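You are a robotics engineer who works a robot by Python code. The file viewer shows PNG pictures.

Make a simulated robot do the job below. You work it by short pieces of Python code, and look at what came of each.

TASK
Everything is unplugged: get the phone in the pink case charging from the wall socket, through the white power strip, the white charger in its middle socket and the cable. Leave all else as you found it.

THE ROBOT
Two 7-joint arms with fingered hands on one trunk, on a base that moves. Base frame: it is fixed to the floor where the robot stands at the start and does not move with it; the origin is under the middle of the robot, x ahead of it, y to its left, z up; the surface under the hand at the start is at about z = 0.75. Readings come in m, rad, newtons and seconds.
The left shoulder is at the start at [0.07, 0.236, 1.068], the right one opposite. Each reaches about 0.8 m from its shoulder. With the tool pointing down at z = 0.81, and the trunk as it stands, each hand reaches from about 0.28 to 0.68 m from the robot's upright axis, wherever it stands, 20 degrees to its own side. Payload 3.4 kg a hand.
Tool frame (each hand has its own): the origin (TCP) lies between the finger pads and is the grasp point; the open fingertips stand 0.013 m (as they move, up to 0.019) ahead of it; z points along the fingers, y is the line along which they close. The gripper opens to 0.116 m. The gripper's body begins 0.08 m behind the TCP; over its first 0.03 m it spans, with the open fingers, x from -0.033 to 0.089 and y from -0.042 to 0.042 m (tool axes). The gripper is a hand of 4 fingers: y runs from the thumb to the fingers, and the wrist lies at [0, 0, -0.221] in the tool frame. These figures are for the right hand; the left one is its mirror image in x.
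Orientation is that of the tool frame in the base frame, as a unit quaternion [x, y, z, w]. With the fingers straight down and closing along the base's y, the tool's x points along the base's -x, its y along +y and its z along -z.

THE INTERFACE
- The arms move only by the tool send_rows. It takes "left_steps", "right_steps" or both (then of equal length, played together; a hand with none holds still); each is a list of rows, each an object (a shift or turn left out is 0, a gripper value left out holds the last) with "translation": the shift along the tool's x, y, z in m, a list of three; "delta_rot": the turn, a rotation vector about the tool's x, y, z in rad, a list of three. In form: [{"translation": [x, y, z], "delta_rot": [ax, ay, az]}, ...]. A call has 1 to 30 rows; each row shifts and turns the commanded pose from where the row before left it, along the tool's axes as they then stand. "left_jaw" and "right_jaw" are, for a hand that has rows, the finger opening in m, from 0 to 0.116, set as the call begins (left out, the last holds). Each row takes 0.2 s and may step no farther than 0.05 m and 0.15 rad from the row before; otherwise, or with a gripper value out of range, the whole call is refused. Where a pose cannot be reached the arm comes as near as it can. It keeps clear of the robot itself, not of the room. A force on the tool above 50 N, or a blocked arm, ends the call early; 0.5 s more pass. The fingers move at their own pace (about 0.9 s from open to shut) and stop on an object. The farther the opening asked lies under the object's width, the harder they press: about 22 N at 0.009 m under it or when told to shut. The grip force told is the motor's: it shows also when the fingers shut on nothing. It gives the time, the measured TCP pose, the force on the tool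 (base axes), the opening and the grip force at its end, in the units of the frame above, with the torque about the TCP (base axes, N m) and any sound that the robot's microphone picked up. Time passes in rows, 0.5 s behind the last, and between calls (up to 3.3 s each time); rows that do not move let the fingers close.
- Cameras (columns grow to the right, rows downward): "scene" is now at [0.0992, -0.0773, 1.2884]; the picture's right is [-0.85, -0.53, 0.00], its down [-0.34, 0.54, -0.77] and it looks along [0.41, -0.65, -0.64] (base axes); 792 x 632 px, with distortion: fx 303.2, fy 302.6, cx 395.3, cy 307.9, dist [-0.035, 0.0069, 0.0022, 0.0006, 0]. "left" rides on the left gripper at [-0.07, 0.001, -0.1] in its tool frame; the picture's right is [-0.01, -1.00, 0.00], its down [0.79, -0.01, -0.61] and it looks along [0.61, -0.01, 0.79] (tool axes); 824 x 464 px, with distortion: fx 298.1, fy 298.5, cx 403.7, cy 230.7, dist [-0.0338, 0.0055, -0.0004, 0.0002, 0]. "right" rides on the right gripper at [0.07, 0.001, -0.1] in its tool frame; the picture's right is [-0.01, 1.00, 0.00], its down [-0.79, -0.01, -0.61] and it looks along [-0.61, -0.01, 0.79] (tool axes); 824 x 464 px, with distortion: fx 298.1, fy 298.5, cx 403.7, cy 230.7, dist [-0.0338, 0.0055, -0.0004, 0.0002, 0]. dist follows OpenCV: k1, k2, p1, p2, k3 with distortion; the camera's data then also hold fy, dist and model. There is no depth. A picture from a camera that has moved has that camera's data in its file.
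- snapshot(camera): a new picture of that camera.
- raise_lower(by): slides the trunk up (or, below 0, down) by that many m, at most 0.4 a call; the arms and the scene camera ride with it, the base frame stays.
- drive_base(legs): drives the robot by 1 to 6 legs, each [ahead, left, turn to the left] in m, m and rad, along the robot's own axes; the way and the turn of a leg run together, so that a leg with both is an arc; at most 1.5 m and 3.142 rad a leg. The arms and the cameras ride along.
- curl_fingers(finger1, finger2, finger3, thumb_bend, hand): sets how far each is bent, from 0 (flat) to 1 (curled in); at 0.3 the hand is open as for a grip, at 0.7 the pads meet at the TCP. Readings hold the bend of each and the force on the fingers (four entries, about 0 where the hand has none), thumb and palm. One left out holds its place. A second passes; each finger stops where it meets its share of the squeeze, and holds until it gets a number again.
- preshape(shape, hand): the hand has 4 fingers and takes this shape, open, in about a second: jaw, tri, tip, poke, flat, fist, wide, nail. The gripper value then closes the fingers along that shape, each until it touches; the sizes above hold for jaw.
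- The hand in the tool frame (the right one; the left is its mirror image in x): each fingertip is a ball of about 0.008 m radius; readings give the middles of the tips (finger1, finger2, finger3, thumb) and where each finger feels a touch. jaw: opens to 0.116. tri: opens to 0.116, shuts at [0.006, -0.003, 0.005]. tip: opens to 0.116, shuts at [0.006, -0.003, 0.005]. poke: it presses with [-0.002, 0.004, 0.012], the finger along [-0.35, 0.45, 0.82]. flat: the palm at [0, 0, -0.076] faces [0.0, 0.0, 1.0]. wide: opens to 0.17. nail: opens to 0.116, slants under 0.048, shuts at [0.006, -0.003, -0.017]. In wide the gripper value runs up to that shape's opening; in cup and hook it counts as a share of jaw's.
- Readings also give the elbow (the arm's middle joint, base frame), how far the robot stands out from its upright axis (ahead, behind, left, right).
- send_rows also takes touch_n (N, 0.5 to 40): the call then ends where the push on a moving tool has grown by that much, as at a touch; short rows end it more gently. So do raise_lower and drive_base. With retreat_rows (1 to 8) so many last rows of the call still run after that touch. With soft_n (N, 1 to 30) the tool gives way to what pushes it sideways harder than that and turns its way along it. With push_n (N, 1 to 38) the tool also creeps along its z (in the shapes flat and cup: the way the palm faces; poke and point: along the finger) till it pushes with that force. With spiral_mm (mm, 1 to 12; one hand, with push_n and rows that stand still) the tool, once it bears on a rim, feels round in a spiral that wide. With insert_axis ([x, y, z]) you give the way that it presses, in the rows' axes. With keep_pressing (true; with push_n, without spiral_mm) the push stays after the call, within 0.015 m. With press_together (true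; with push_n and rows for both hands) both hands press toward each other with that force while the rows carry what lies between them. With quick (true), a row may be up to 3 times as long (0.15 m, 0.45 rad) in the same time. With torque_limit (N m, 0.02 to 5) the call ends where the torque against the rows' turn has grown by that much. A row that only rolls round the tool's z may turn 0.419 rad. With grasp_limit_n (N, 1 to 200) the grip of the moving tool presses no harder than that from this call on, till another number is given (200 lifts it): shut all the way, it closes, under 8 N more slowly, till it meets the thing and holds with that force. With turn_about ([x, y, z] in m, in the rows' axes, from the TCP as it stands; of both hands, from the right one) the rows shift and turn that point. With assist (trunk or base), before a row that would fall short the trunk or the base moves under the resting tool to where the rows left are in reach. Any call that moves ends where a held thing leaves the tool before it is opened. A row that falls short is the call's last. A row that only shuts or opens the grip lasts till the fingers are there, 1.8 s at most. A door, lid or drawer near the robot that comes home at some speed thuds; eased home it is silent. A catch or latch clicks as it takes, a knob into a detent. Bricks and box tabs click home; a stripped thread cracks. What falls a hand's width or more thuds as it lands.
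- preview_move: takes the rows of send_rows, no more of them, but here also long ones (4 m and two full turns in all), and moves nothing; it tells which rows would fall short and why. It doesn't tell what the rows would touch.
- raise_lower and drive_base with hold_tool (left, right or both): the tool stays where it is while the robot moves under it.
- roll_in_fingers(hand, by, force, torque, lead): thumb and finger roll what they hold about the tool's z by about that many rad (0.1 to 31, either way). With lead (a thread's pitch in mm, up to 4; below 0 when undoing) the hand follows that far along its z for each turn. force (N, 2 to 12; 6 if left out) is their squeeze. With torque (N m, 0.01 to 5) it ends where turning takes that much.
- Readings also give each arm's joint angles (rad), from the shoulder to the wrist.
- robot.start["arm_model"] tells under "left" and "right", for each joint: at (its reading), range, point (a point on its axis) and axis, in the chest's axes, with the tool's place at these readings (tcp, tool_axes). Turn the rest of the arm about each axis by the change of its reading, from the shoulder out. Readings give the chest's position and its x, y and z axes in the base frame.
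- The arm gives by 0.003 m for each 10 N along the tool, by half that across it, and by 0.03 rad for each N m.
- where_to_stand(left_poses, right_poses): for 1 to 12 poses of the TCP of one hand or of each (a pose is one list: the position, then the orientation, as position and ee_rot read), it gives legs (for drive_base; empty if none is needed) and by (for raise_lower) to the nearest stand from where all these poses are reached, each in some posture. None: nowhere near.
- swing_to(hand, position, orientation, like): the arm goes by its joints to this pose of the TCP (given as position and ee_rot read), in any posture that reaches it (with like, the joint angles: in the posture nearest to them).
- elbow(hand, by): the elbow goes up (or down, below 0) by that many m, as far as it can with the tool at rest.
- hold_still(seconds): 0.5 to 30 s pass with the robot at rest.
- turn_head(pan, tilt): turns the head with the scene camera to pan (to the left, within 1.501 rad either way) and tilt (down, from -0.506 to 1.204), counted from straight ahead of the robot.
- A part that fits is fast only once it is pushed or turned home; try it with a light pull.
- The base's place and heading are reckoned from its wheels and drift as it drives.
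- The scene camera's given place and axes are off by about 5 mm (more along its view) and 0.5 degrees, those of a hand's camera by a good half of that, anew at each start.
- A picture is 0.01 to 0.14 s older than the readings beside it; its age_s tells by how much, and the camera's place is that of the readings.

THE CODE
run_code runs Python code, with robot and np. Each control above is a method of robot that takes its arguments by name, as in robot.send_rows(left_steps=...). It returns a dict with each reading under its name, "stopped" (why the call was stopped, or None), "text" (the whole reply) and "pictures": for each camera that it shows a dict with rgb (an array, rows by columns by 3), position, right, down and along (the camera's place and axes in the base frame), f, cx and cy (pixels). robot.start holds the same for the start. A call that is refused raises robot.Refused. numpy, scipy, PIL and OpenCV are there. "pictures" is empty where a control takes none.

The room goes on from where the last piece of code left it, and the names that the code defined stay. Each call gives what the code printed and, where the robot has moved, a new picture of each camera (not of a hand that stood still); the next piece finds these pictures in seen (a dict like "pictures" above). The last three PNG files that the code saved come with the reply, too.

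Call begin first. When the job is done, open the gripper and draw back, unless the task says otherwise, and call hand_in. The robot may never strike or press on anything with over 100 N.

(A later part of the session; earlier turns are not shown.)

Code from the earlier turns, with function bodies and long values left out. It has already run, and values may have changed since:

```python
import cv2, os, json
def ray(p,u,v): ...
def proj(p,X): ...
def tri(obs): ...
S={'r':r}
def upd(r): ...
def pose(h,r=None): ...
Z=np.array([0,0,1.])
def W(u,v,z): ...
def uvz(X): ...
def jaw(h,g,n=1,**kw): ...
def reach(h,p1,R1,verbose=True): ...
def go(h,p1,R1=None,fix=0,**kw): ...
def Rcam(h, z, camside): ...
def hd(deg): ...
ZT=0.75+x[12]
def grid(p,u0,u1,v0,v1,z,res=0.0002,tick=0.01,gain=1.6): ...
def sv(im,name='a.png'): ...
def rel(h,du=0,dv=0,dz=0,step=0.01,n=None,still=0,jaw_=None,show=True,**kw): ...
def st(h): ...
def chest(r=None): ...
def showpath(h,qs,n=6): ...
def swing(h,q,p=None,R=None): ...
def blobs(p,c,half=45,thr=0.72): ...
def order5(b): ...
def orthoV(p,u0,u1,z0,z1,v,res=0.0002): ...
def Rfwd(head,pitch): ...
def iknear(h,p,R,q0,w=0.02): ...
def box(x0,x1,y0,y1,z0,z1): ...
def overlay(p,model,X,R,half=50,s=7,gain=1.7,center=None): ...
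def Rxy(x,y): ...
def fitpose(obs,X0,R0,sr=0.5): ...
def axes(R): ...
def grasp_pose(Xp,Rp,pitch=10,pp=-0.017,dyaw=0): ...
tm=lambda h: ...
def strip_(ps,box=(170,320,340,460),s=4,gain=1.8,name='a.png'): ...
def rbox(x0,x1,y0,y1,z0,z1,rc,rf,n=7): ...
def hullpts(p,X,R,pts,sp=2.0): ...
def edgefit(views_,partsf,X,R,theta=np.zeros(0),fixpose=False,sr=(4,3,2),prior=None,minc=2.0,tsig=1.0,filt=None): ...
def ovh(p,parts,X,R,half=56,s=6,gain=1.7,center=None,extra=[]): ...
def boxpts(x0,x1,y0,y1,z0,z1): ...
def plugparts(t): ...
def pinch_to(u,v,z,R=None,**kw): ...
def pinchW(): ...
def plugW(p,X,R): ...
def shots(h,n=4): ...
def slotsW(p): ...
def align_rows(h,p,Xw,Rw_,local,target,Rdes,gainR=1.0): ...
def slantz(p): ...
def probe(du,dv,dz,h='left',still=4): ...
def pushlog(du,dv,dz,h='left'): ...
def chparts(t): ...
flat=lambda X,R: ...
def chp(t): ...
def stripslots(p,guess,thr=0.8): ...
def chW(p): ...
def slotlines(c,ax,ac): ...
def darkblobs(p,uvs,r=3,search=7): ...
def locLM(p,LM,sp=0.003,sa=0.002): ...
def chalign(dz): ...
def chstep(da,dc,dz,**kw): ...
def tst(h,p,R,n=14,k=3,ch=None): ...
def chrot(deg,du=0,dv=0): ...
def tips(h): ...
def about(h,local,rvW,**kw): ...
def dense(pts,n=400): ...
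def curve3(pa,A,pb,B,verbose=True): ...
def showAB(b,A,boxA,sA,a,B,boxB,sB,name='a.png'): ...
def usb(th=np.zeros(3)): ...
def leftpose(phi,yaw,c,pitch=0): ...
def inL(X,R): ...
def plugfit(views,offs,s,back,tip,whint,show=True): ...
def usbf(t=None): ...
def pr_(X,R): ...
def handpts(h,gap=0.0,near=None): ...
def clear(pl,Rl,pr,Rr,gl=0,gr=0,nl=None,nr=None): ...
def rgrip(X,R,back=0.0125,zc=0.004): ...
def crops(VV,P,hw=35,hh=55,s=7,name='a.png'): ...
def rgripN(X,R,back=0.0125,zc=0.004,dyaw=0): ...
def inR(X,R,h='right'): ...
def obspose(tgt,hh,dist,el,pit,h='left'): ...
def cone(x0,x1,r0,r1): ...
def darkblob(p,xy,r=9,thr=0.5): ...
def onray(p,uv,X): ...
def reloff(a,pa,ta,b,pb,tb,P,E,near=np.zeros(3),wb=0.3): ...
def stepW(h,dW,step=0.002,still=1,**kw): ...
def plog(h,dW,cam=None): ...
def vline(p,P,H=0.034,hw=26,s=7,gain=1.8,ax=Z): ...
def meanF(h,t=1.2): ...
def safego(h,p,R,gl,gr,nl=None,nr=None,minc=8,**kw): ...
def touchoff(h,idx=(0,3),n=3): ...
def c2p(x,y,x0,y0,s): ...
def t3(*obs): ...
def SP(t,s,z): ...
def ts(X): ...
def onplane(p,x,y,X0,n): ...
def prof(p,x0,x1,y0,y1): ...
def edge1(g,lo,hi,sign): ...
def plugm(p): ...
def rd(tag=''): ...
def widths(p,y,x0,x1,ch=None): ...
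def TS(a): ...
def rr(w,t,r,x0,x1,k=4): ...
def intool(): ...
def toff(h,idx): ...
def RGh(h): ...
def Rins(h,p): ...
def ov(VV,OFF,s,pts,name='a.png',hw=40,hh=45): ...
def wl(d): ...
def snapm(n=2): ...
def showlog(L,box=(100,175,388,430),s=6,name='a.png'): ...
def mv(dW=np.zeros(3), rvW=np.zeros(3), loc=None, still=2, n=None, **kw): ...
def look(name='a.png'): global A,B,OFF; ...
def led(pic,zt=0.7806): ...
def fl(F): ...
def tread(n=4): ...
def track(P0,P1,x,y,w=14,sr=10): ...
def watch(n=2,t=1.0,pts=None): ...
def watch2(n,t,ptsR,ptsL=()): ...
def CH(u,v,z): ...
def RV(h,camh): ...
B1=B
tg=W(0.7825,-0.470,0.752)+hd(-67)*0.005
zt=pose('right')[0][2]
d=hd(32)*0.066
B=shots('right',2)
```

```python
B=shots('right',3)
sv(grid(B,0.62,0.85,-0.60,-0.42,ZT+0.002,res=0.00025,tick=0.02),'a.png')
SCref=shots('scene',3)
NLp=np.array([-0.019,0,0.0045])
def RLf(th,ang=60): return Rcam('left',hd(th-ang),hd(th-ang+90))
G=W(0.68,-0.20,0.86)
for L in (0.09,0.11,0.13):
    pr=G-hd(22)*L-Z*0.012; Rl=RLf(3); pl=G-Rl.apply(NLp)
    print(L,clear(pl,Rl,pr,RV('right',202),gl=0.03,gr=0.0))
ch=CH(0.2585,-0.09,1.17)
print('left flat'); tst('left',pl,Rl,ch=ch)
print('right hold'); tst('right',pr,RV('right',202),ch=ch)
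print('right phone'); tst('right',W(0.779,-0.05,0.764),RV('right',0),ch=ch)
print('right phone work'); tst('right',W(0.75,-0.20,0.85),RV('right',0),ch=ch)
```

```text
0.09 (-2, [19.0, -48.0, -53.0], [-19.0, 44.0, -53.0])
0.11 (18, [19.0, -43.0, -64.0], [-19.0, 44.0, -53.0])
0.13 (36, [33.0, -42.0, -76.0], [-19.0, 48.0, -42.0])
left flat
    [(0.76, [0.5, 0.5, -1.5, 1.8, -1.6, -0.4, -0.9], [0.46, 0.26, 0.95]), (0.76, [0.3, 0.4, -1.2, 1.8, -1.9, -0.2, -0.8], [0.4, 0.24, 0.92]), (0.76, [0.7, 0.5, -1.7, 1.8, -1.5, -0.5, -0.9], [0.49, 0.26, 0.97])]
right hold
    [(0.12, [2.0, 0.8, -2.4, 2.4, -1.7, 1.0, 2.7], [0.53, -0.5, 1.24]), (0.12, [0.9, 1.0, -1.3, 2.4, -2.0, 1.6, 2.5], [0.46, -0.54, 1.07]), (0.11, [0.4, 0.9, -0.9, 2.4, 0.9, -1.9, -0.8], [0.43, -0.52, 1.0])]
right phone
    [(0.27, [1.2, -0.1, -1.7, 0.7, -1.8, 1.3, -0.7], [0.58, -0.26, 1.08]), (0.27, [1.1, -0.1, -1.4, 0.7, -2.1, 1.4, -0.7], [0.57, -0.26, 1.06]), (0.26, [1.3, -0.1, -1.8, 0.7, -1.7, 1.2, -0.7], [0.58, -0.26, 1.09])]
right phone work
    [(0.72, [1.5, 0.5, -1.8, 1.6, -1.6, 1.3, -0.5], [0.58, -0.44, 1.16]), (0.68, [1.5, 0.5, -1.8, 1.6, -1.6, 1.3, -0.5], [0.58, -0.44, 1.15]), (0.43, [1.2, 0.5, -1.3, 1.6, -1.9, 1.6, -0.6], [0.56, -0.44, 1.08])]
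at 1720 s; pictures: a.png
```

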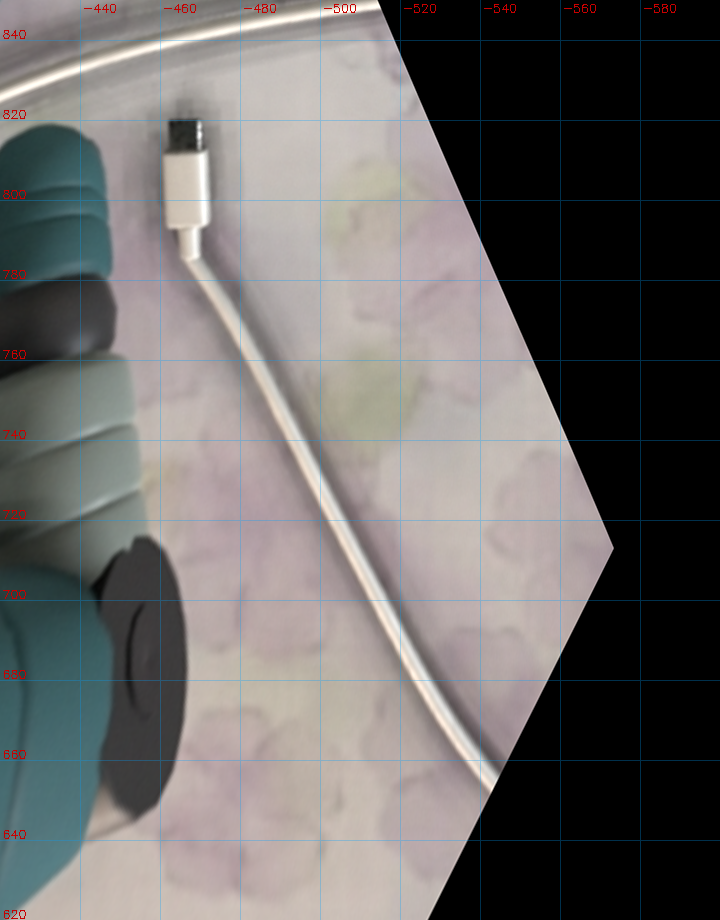

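```python
r=go('right',W(0.695,-0.518,0.80),RV('right',-152),step=0.02,astep=0.12,jaw=0.014)
r=go('right',W(0.695,-0.518,0.756),RV('right',-152),step=0.02,fix=1)
B=shots('right',2); p,R=pose('right')
im=np.clip(B['rgb']*1.6,0,255).astype(np.uint8).copy()
for x in (-0.019,0.019,-0.06,0.05):
    X=p+R.apply([x,0,0]); X[2]=ZT+0.002; cv2.circle(im,tuple(np.round(proj(B,X)).astype(int).tolist()),2,(255,0,0),-1)
sv(im,'a.png'); print(S['r']['right_joint angles'])
```

```text
right at [ 0.694  -0.5184  0.8019] err mm [-1.  -0.4  1.9] ang [-0.006 -0.001  0.001] F [1.5, 0.1, 0.1] stop None
right at [ 0.6975 -0.5186  0.7577] err mm [ 2.5 -0.6  1.7] ang [ 0.002 -0.004 -0.001] F [0.6, 0.3, 0.4] stop None
[0.878, 1.093, -1.419, 1.511, -1.883, 1.087, 1.557]
at 1725 s; pictures: scene, right, a.png
```

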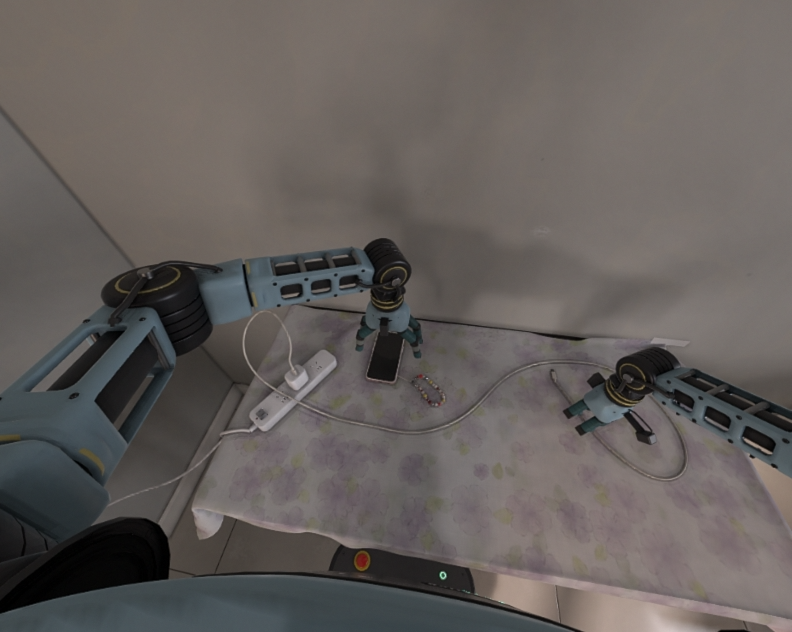

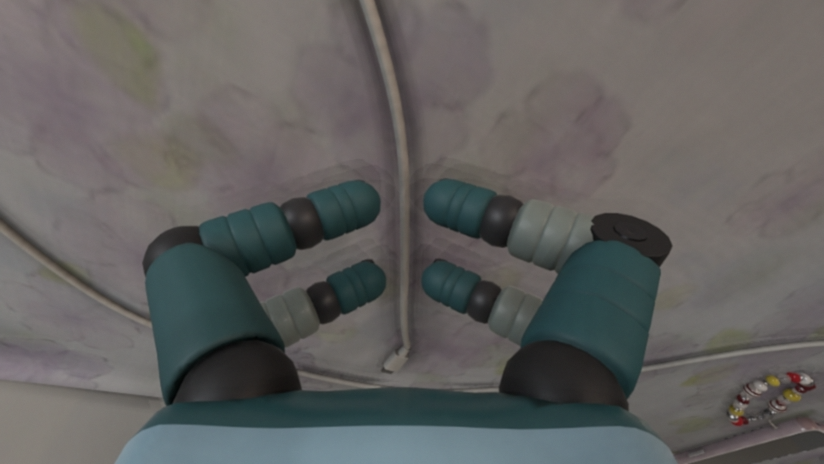

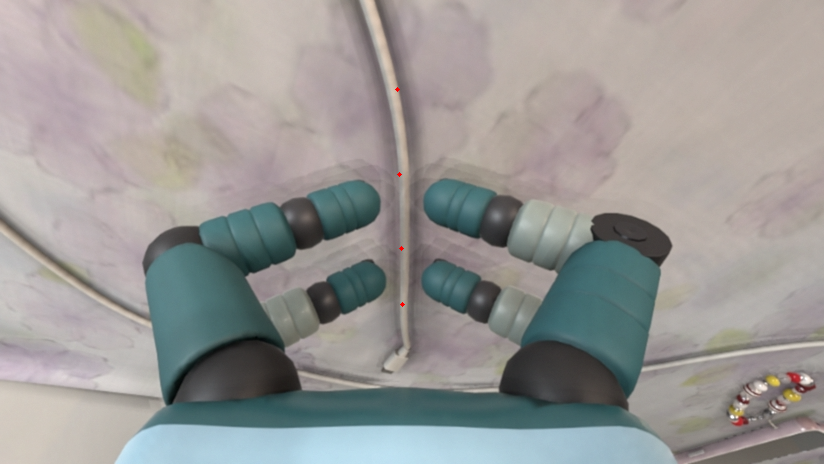

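```python
r=rel('right',0,0,-0.011,step=0.004,show=False)
r=upd(robot.send_rows(right_steps=[{}]*8,push_n=2)); st('right')
r=upd(robot.send_rows(right_steps=[{}]*6,right_jaw=0.0,push_n=2,grasp_limit_n=6)); st('right'); tips('right')
B=shots('right',2); sv(np.clip(B['rgb']*1.6,0,255).astype(np.uint8),'a.png')
r=rel('right',0,0,0.014,step=0.004,still=2); tips('right')
```

```text
right uvz=[ 695.5 -518.2  742.5] F=[-0.   0.2  0.2] T=[0.03 0.06 0.03] gap=0.0141 gf=0.1 ff=[0.1, 0.0, 0.1, 0.0, 0.1, 0.0] stop=None
     stops so far : 1, the hardest at 53 N
right uvz=[ 696.7 -517.8  743.2] F=[0.  0.2 3.9] T=[-0.02 -0.05  0.01] gap=0.0002 gf=6.4 ff=[0.0, 0.0, 0.0, 0.0, 0.0, 0.1] stop=None
     stops so far : 1, the hardest at 53 N
right nail [0.75, 0.76, 0.76, 0.57] [[19.4, 7.2, -15.9], [-19.1, 6.9, -16.7], [-18.9, -6.2, -16.2], [19.7, -5.7, -16.1]] gf 6.4 [0.0, 0.0, 0.0, 0.0, 0.0, 0.1]
right uvz=[ 696.  -518.4  756.1] F=[-0.  -0.1  0.3] T=[-0.04  0.04 -0.02] gap=0.0002 gf=6.3 ff=[0.1, 0.0, 0.1, 0.0, 0.1, 0.0] stop=None
     stops so far : 1, the hardest at 53 N
right nail [0.75, 0.76, 0.76, 0.57] [[19.4, 7.2, -15.9], [-19.3, 6.9, -16.8], [-18.9, -6.2, -16.2], [19.7, -5.7, -16.1]] gf 6.3 [0.1, 0.0, 0.1, 0.0, 0.1, 0.0]
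at 1731 s; pictures: scene, right, a.png
```

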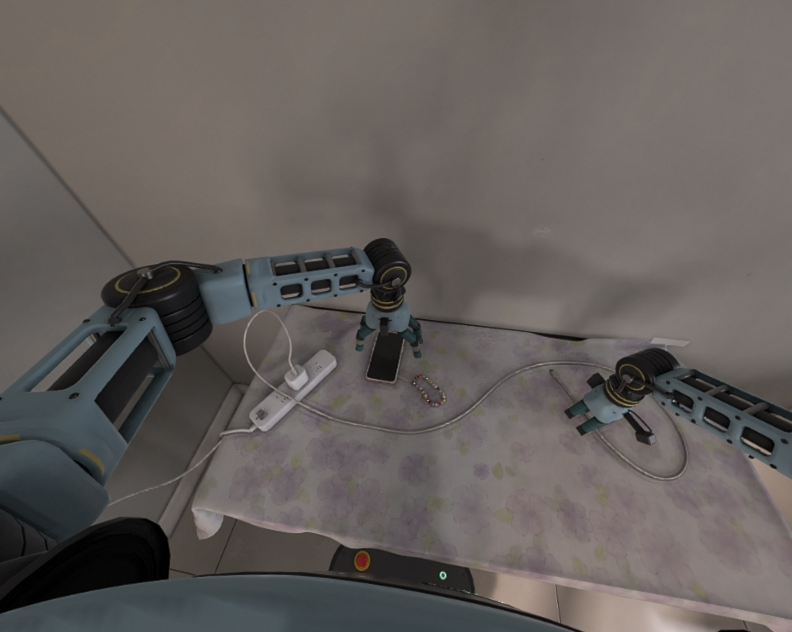

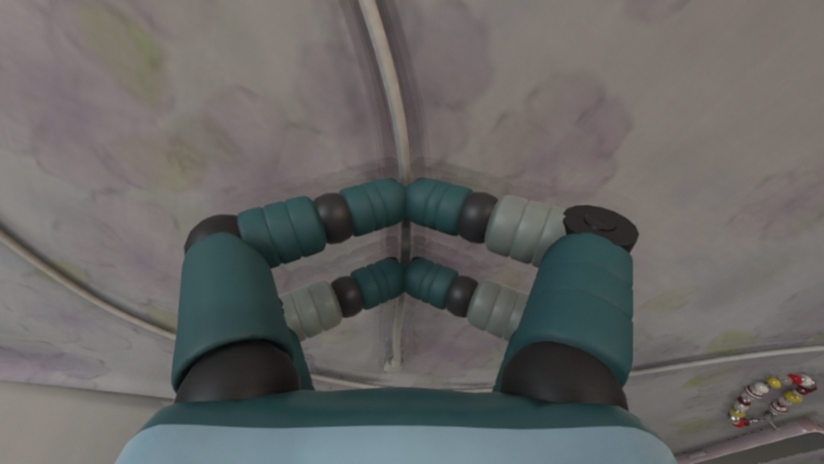

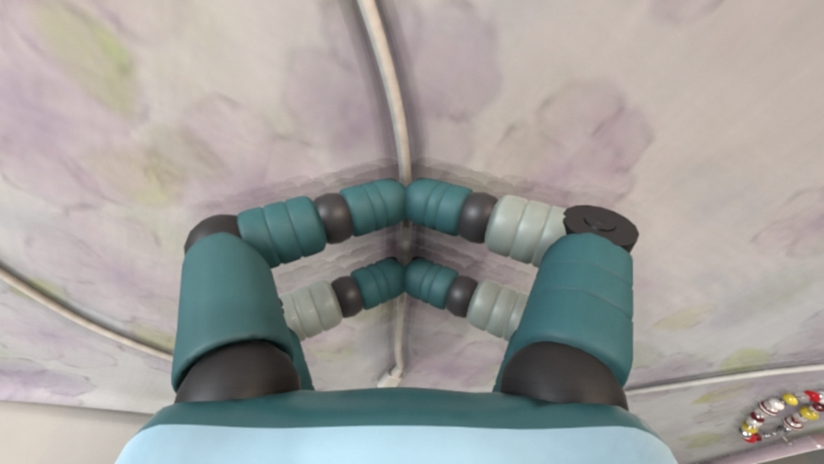

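```python
r=jaw('right',0.0,1,grasp_limit_n=10)
r=go('right',W(0.68,-0.47,0.88),RV('right',-152),step=0.02)
r=go('left',W(0.68,-0.14,0.95),RV('left',0),step=0.04,jaw=0.03)
r=go('left',W(0.66,-0.16,0.93),RLf(3),step=0.03,astep=0.12)
print(S['r']['left_joint angles'],np.round(uvz(S['r']['left_elbow']),2))
r=upd(robot.drive_base(legs=[[0,0.06,0]])); print(r['stopped'],uvz(chest()[0]))
r=upd(robot.raise_lower(by=-0.04)); print(r['stopped'],uvz(chest()[0]),uvz(pose('left')[0]),uvz(pose('right')[0]))
```

```text
right at [ 0.6797 -0.4675  0.8803] err mm [-0.3  2.5  0.3] ang [ 0.002  0.002 -0.001] F [-0.1, -0.8, 0.2] stop None
left at [ 0.6816 -0.1376  0.9482] err mm [ 1.6  2.4 -1.8] ang [ 0.003 -0.004  0.001] F [-0.2, -0.1, 0.2] stop None
left at [ 0.6599 -0.1599  0.9301] err mm [-0.1  0.1  0.1] ang [-0.01   0.003 -0.001] F [1.0, -0.1, -0.5] stop None
[0.143, 0.784, -0.998, 1.981, -2.597, -0.18, -0.012] [0.37 0.27 1.02]
None [ 0.2548 -0.0893  1.2208]
None [ 0.2546 -0.0914  1.1831] [ 0.6596 -0.1015  0.8903] [ 0.68   -0.4093  0.8407]
at 1742 s; pictures: scene, right, left
```

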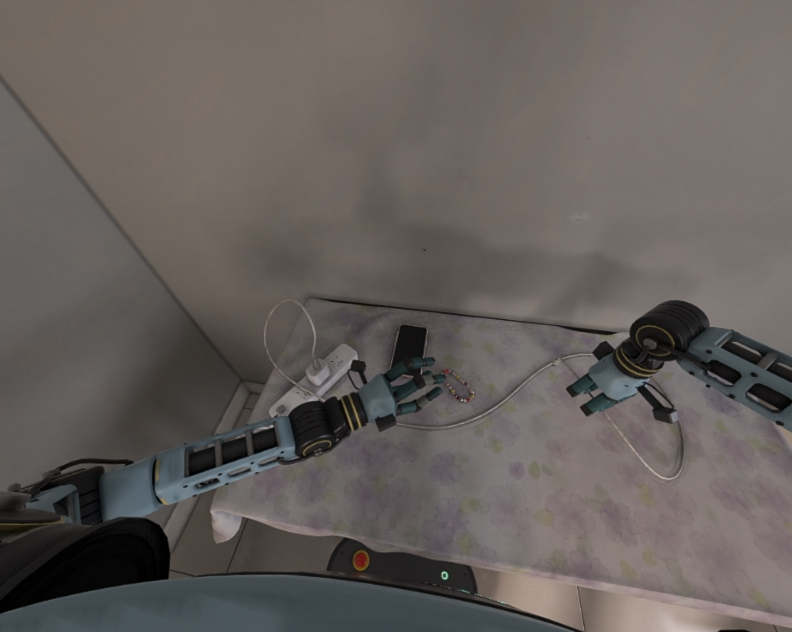

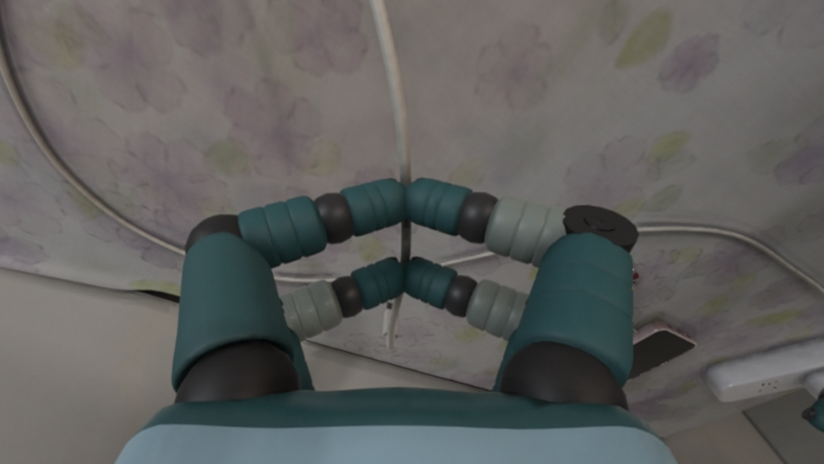

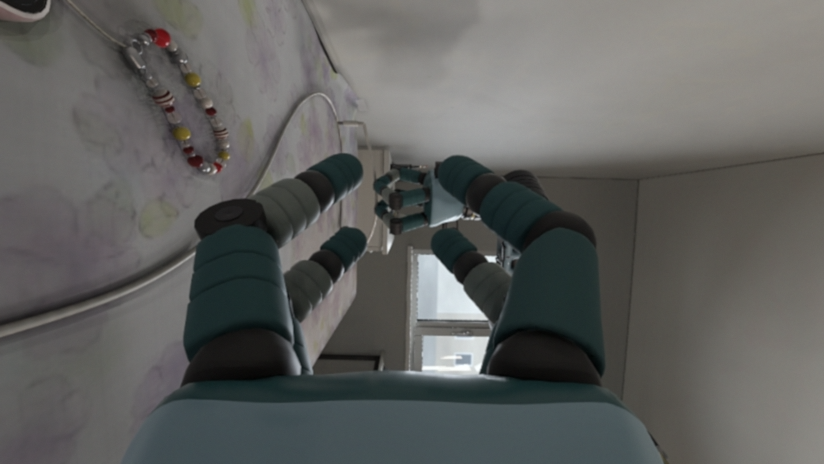

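```python
r=go('right',W(0.64,-0.34,0.88),RV('right',-152),step=0.02)
r=upd(robot.hold_still(seconds=1.0))
A=shots('left',3); B=shots('right',3); SC=shots('scene',2)
sv(np.clip(A['rgb']*1.6,0,255).astype(np.uint8),'a.png')
sv(np.hstack([cv2.resize(np.clip(B['rgb'][260:380,340:450]*1.8,0,255).astype(np.uint8),None,fx=5,fy=5,interpolation=cv2.INTER_CUBIC),cv2.resize(np.clip(A['rgb'][30:150,310:440]*1.8,0,255).astype(np.uint8),None,fx=5,fy=5,interpolation=cv2.INTER_CUBIC)]),'b.png')
```

```text
right at [ 0.6401 -0.3404  0.8789] err mm [ 0.1 -0.4 -1.1] ang [ 0.004  0.002 -0.003] F [0.0, -0.7, 0.5] stop None
at 1745 s; pictures: scene, right, a.png, b.png
```

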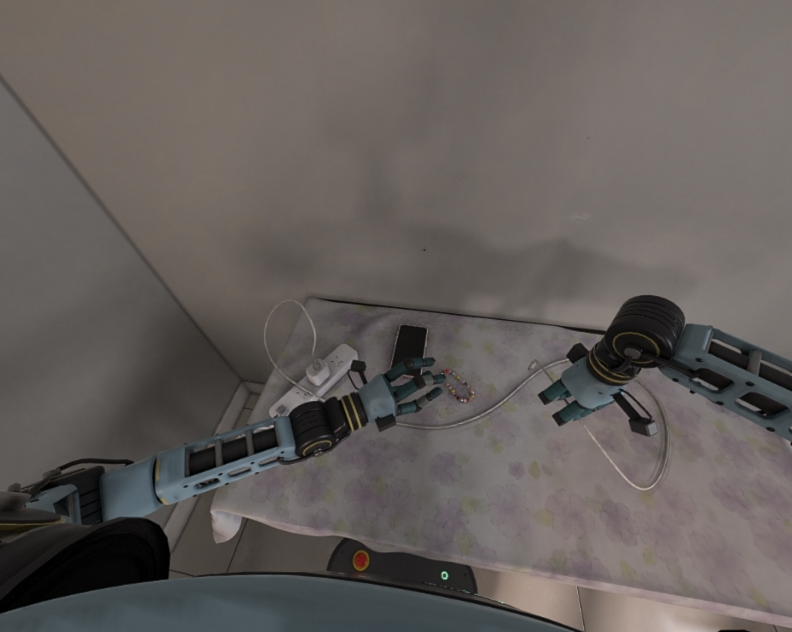

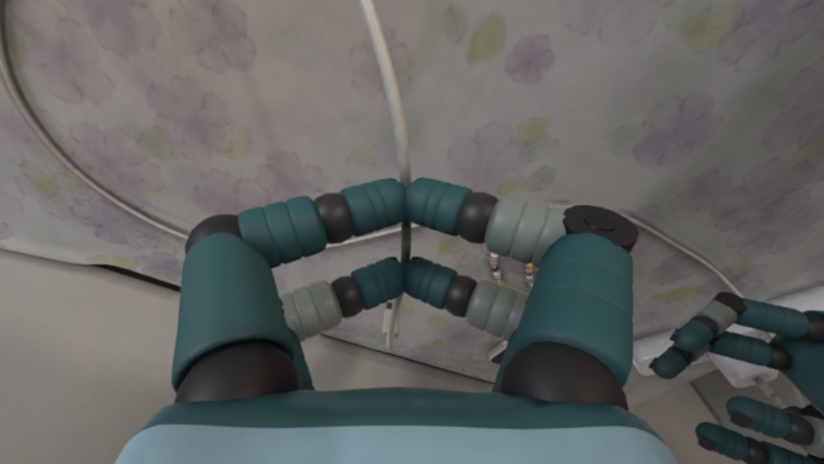

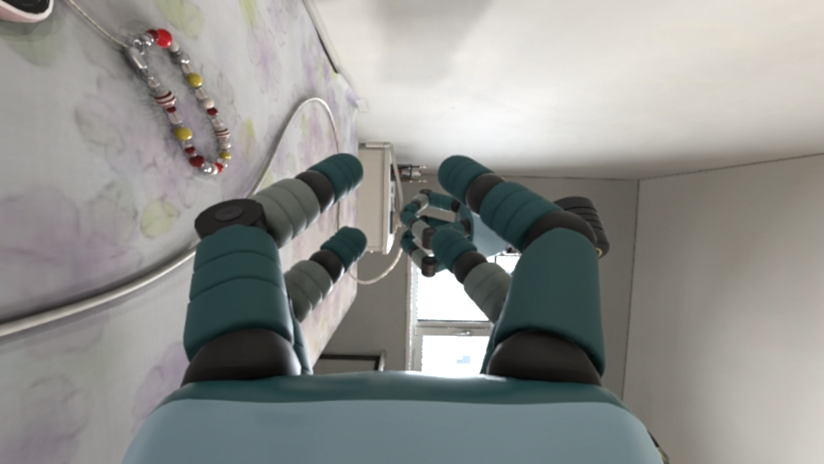

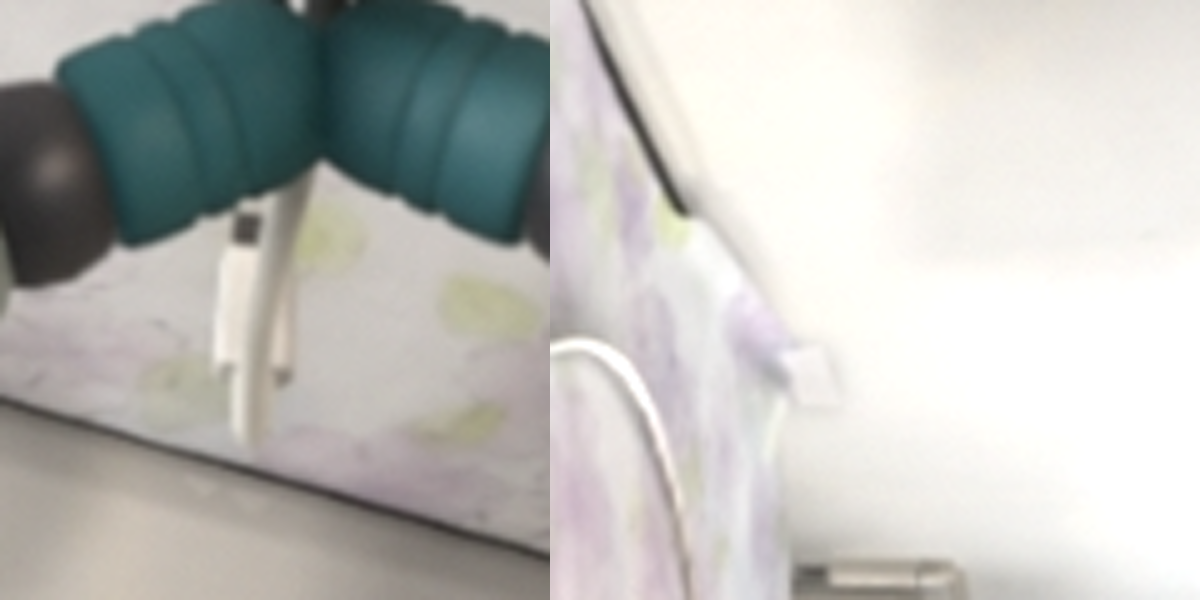

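```python
def T2(a,b):
    X,e=tri([(A,)+a,(B,)+b]); print(np.round(uvz(X)*1000,1),np.round(e,1).tolist()); return X
Ptip=T2((359.4,145),(389.6,302.6)); Pf=T2((365.6,144.8),(389.8,309)); Pr=T2((383.6,144.5),(391,334.5)); Ph=T2((391,145),(389.5,349))
p,R=pose('right'); print(R.inv().apply(Ph-p))
def RinsL(h,p): return Rcam('left',hd(h)*np.cos(np.radians(p))-Z*np.sin(np.radians(p)),-Z)
G=Pf+(Pr-Pf)*0.62
for hh in (-50,-62,-75,-90):
    Rl=RinsL(hh,30); print(hh,clear(G-Rl.apply(NLp),Rl,p,R,gl=0.02,gr=0.0))
```

```text
[ 731.8 -303.1  843. ] [[1.4, -1.2], [0.8, -2.8]]
[ 731.7 -302.9  849.3] [[1.0, -0.9], [0.6, -2.0]]
[ 731.9 -301.2  869. ] [[1.1, -0.8], [0.5, -2.3]]
[ 732.2 -301.5  877.9] [[2.1, -1.3], [0.8, -4.3]]
[-0.0994 -0.009   0.0004]
-50 (-2, [-19.0, 52.0, -42.0], [-19.0, 18.0, -7.0])
-62 (7, [-19.0, 52.0, -42.0], [-19.0, 28.0, -19.0])
-75 (13, [19.0, 52.0, -42.0], [-19.0, 38.0, -30.0])
-90 (20, [19.0, 52.0, -42.0], [-19.0, 38.0, -30.0])
at 1745 s; pictures: none, as the robot has not moved
```

```python
Goff=R.inv().apply(G-p)
Gt=W(0.70,-0.25,0.865)
Rl=RinsL(-88,30)
tst('left',Gt-Rl.apply(NLp),Rl,k=5)
Rr=RV('right',-152); pr=Gt-Rr.apply(Goff); print(uvz(pr)); iknear('right',pr,Rr,S['r']['right_joint angles'])
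print(reach('right',pr,Rr), reach('left',Gt+hd(92)*0.06+Z*0.02-Rl.apply(NLp),Rl), S['r']['left_joint angles'])
```

```text
[(0.67, [1.3, 0.3, -1.9, 1.5, -0.8, 0.3, 0.5], [0.58, 0.19, 1.11]), (0.55, [0.6, 0.1, -0.9, 1.5, -1.9, 0.9, 0.7], [0.49, 0.17, 0.97]), (0.55, [0.6, 0.1, -0.9, 1.5, 1.3, -0.9, -2.4], [0.49, 0.17, 0.97]), (0.51, [0.6, 0.1, -0.9, 1.5, -1.9, 1.0, 0.7], [0.48, 0.16, 0.96]), (0.34, [1.6, 0.1, -2.2, 1.5, 0.5, 0.2, -0.6], [0.6, 0.16, 1.17])]
[ 0.6083 -0.2884  0.8818]
ik [ 1.04  1.09 -1.3   2.27 -1.89  1.56  2.23] err 0.0 margin 0.25
True True [0.14, 0.778, -0.998, 1.976, -2.595, -0.182, -0.017]
at 1745 s; pictures: scene
```

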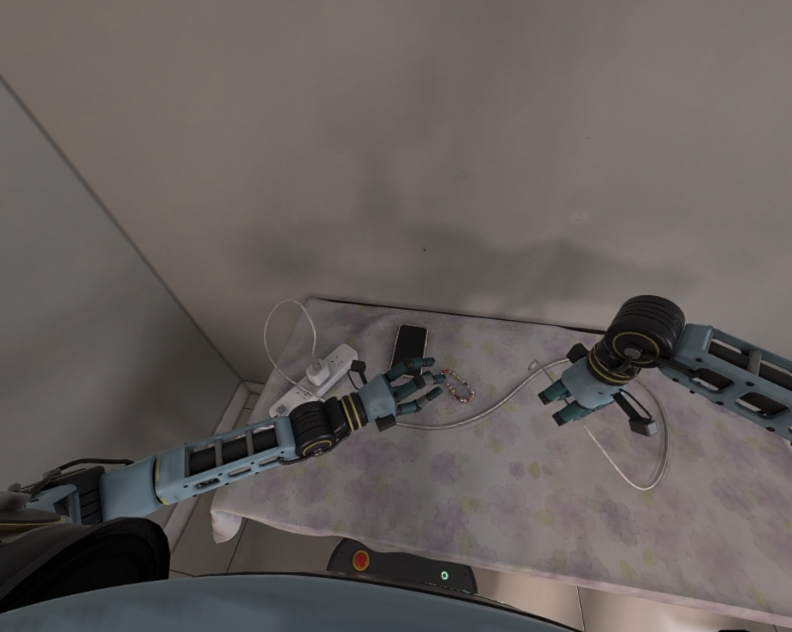

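```python
r=go('left',Gt+hd(92)*0.04+Z*0.005-Rl.apply(NLp),Rl,step=0.03,astep=0.12,jaw=0.022)
print(S['r']['left_joint angles'],np.round(uvz(S['r']['left_elbow']),2))
r=safego('right',pr,Rr,0.022,0.0,step=0.015)
r=upd(robot.hold_still(seconds=1.0))
A=shots('left',3); B=shots('right',3)
OFF=crops([A,B],Gt,40,55,7)
```

```text
left at [ 0.6987 -0.2168  0.8894] err mm [-0.1 -1.1  0.7] ang [ 0.006 -0.003  0.   ] F [0.0, 0.3, -1.4] stop None
[0.536, 0.232, -0.834, 1.604, -1.874, 1.004, 0.735] [0.48 0.19 0.96]
clear (36, [19.0, 52.0, -42.0], [-19.0, 48.0, -42.0])
right at [ 0.6088 -0.2878  0.8842] err mm [0.5 0.5 2.4] ang [-0.004 -0.     0.007] F [-0.8, 0.4, -0.7] stop None
[(360, 111), (351, 266)] panel 560
at 1751 s; pictures: scene, right, left, a.png
```

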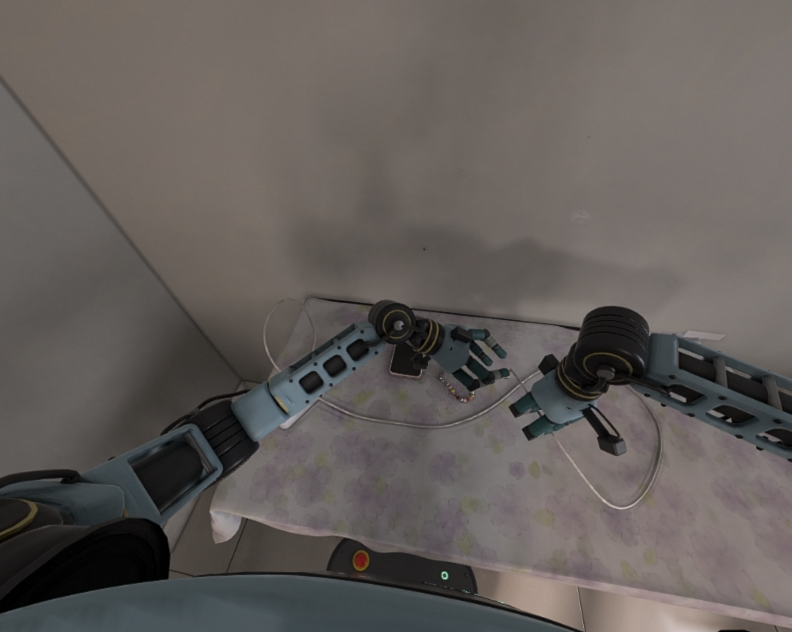

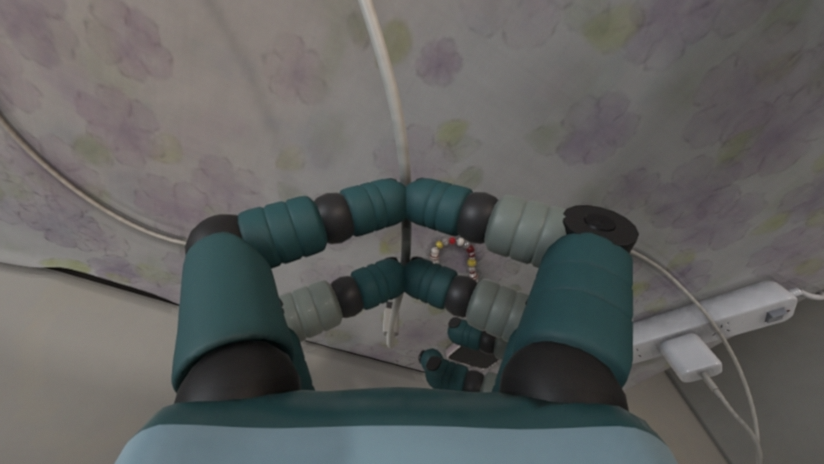

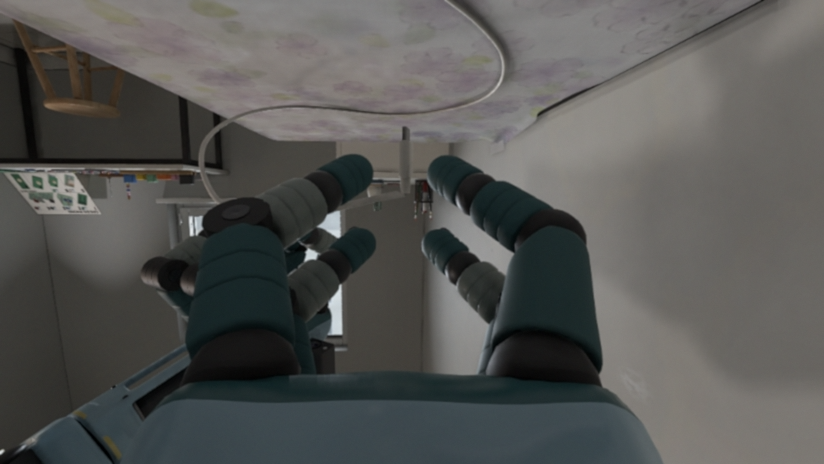

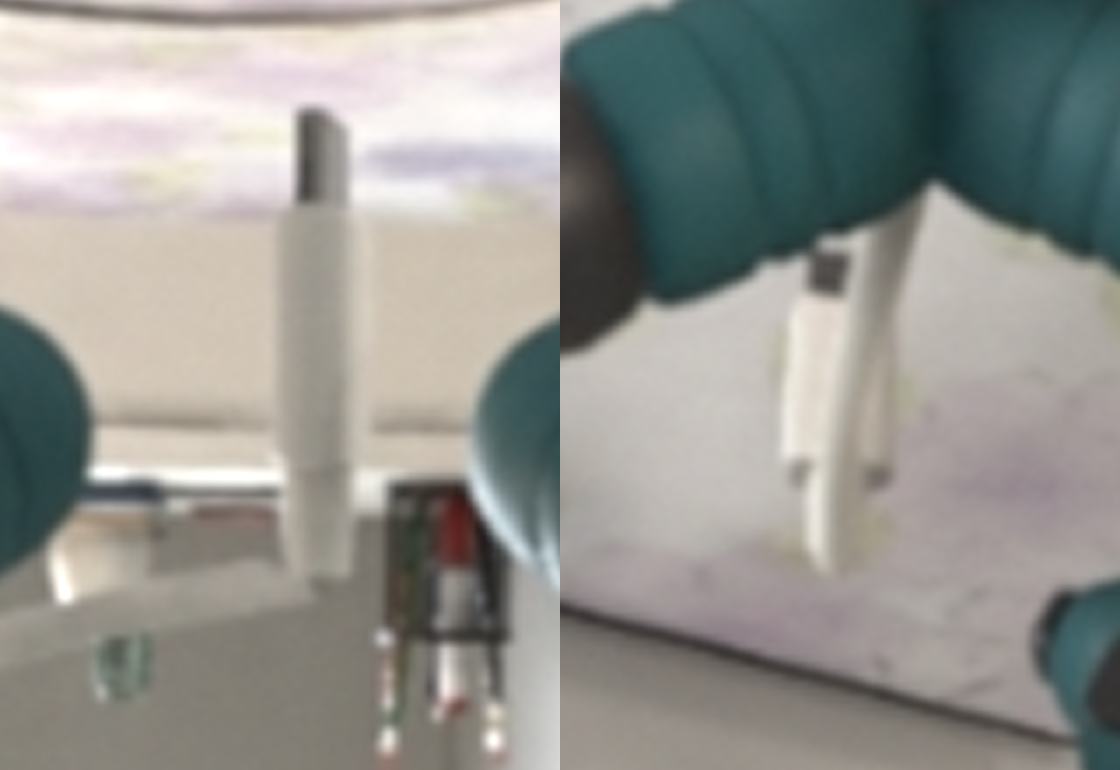

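```python
oa=OFF[0]+(7,); ob=OFF[1]+(7,)
Ptip=t3((A,323,118)+oa,(B,280,254)+ob); Pf=t3((A,322,207)+oa,(B,280,296)+ob); Pr=t3((A,316,467)+oa,(B,278,468)+ob)
# place along the left camera's own rays, depth from triangulation
def onray(P,pic,x,y,o):
    c,d=ray(pic,*c2p(x,y,*o)); d=d/np.linalg.norm(d); return c+d*((P-c)@d)
Pf=onray(Pf,A,322,207,oa); Pr=onray(Pr,A,316,467,oa); print(np.linalg.norm(Pr-Pf))
G=Pf+(Pr-Pf)*0.62
Rl=RinsL(-83,30)
r=safego('left',G-Rl.apply(NLp),Rl,0.022,0.0,minc=5,step=0.008,fix=1)
A=shots('left',3); B=shots('right',3)
OFF=crops([A,B],G,45,55,7); st('left')
```

```text
[ 703.1 -249.5  845.4] [[np.float64(0.7), np.float64(0.8)], [np.float64(0.3), np.float64(-0.7)]]
[ 702.8 -249.6  851.5] [[np.float64(0.1), np.float64(0.2)], [np.float64(0.1), np.float64(-0.2)]]
[ 702.7 -249.1  870.9] [[np.float64(0.5), np.float64(0.7)], [np.float64(0.2), np.float64(-0.7)]]
0.01912062744189108
clear (17, [19.0, 52.0, -42.0], [-19.0, 38.0, -30.0])
left at [ 0.703  -0.2554  0.8818] err mm [-0.2 -0.5 -0.1] ang [-0.004 -0.002  0.   ] F [-0.2, 0.2, 0.2] stop None
[(357, 112), (346, 266)] panel 630
left uvz=[ 703.  -255.4  881.8] F=[-0.2  0.1  0.2] T=[-0.01  0.03  0.  ] gap=0.0227 gf=0.0 ff=[0.0, 0.1, 0.0, 0.0, 0.0, 0.0] stop=None
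     stops so far : 1, the hardest at 53 N
at 1752 s; pictures: scene, left, a.png
```

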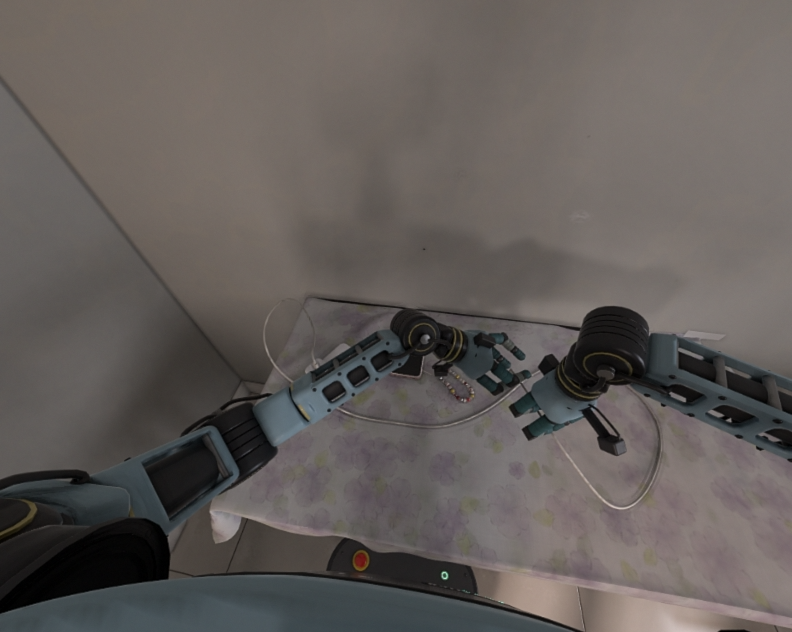

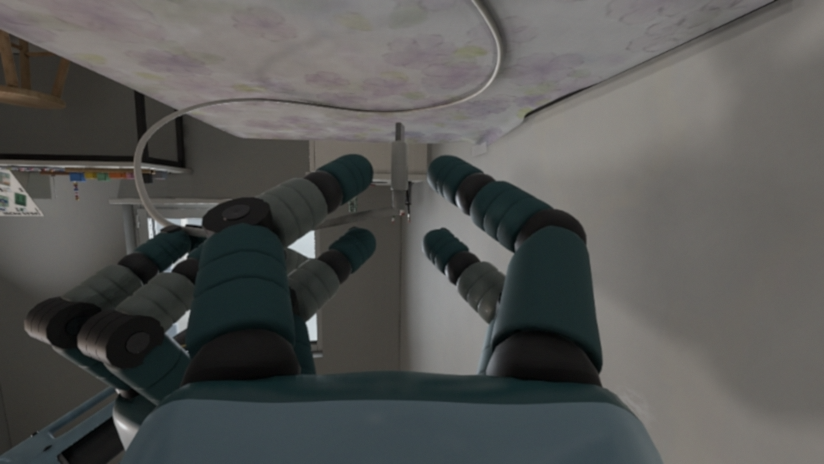

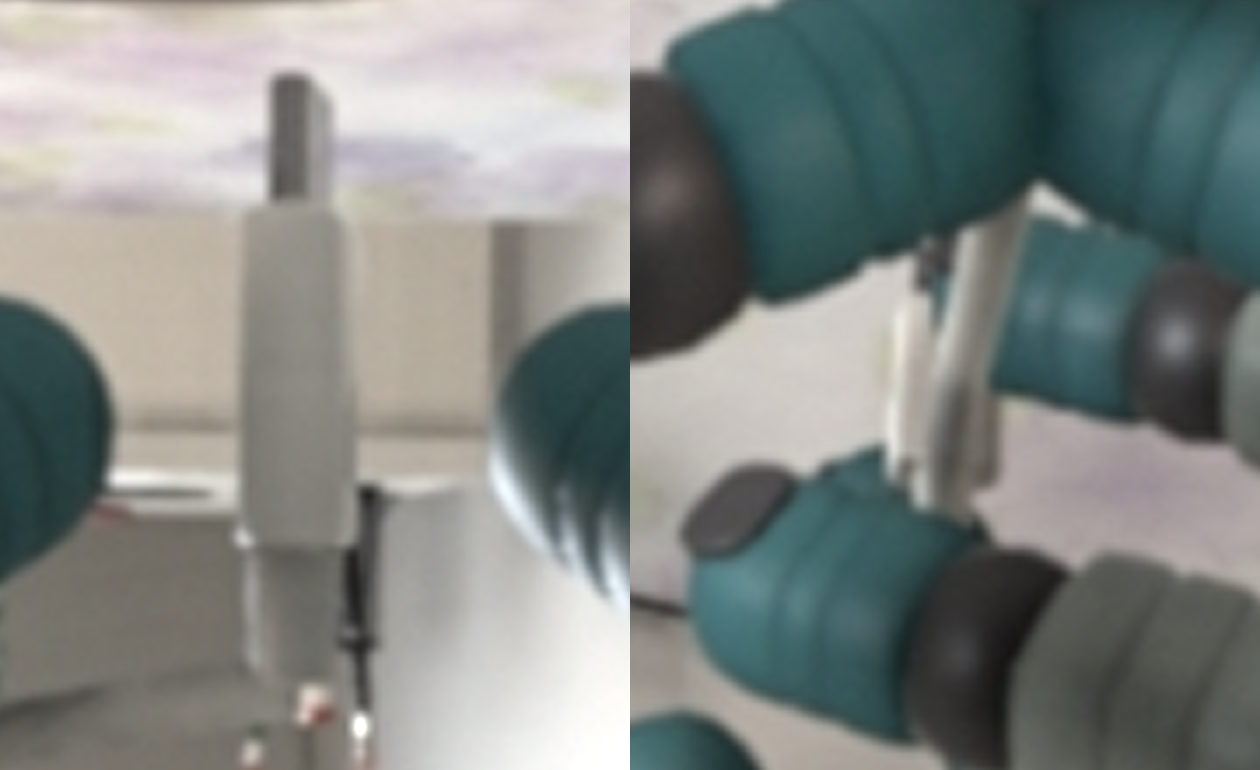

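```python
def treadL(n=2,h='left'):
    T=[];C=[]
    for i in range(n):
        r=upd(robot.send_rows(**{h+'_steps':[{}]}))
        t=r.get(h+'_touch')
        if t and t[0] is not None and t[3] is not None:
            T.append([t[0],t[3]]); ft=r[h+'_fingertips']; C.append([ft[0],ft[3]])
    if not T: print('no touch',r[h+'_finger forces']); return
    T=np.mean(T,0);C=np.mean(C,0)
    # plug axes in the left tool frame: along (to tip), wide (away from camera), thin (tool y)
    M=np.array([[-0.866,0,0.5],[0.5,0,0.866],[0,1,0]]); f=lambda X: np.round(X@M.T*1000,1).tolist()
    print('(along,wide,thin) touch-tip',f(T-C),'touch-NL',f(T-NLp),r[h+'_finger forces'],np.round(uvz(r.get(h+'_mean force',r[h+'_force'])),1))
r=jaw('left',0.0,7,grasp_limit_n=3.5); treadL(3)
A=shots('left',3); B=shots('right',3)
OFF=crops([A,B],G,45,55,7)
```

```text
(along,wide,thin) touch-tip [[0.4, 0.7, -6.3], [-1.4, 0.2, 6.3]] touch-NL [[0.5, 0.1, 4.9], [-1.2, -0.1, -1.2]] [2.8, 0.1, 0.1, 0.0, 3.0, 0.1] [-0.2  0.5  0.2]
[(358, 112), (345, 266)] panel 630
at 1755 s; pictures: scene, left, a.png
```

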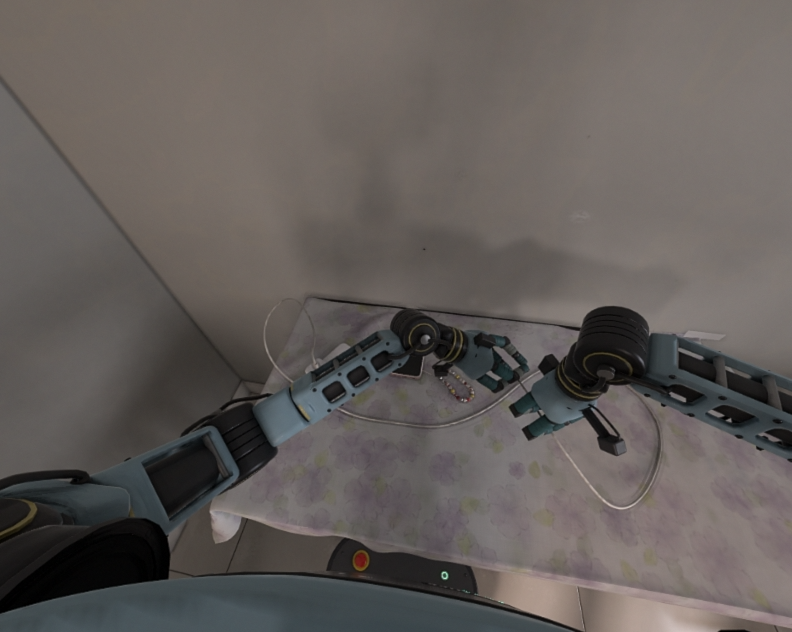

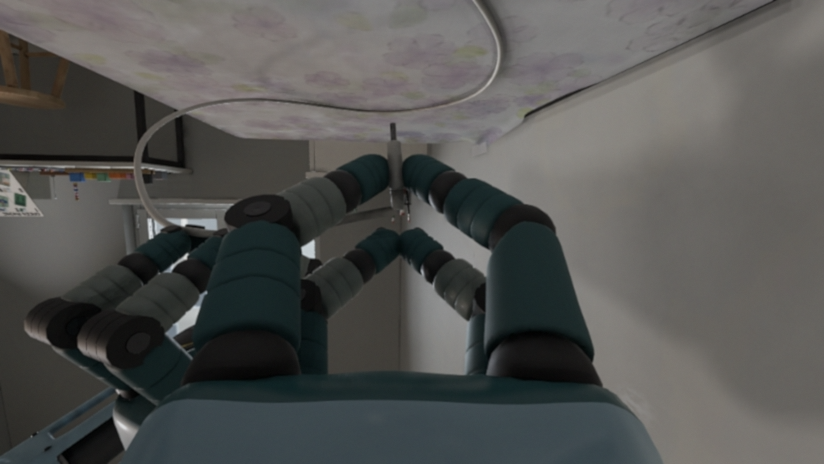

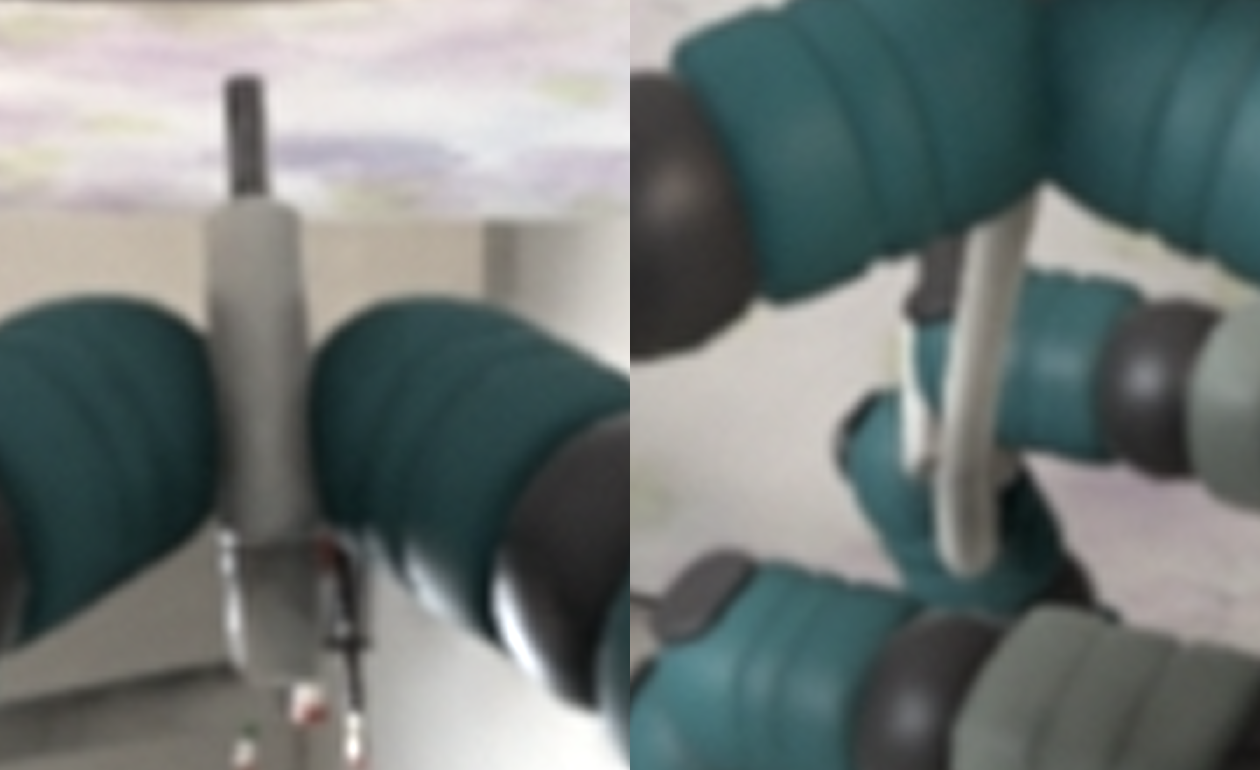

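```python
r=jaw('left',0.0,2,grasp_limit_n=200); treadL(1)
r=jaw('right',0.03,3,grasp_limit_n=200)
r=rel('right',-0.005,-0.01,0.05,step=0.015,show=False)
r=rel('right',0,-0.08,0.02,step=0.03,show=False)
A=shots('left',3); B=shots('right',3)
OFF=crops([A,B],G,45,55,7); st('left')
```

```text
(along,wide,thin) touch-tip [[1.1, 0.4, -5.0], [-0.0, 0.1, 4.5]] touch-NL [[0.3, -0.2, 5.2], [-0.0, -0.7, -1.2]] [20.0, 0.0, 0.0, 0.0, 20.3, 0.0] [ 0.2 -0.1  0.2]
[(357, 112), (430, 232)] panel 630
left uvz=[ 702.9 -255.3  881.8] F=[-0.  -0.6 -0.2] T=[-0.04 -0.   -0.02] gap=0.0014 gf=21.8 ff=[20.4, 0.0, 0.1, 0.0, 20.3, 0.0] stop=None
     left_touch : [[-0.0191, 0.005, 0.0039], None, None, [-0.0198, -0.0011, 0.004]]
     stops so far : 1, the hardest at 53 N
at 1760 s; pictures: scene, right, a.png
```

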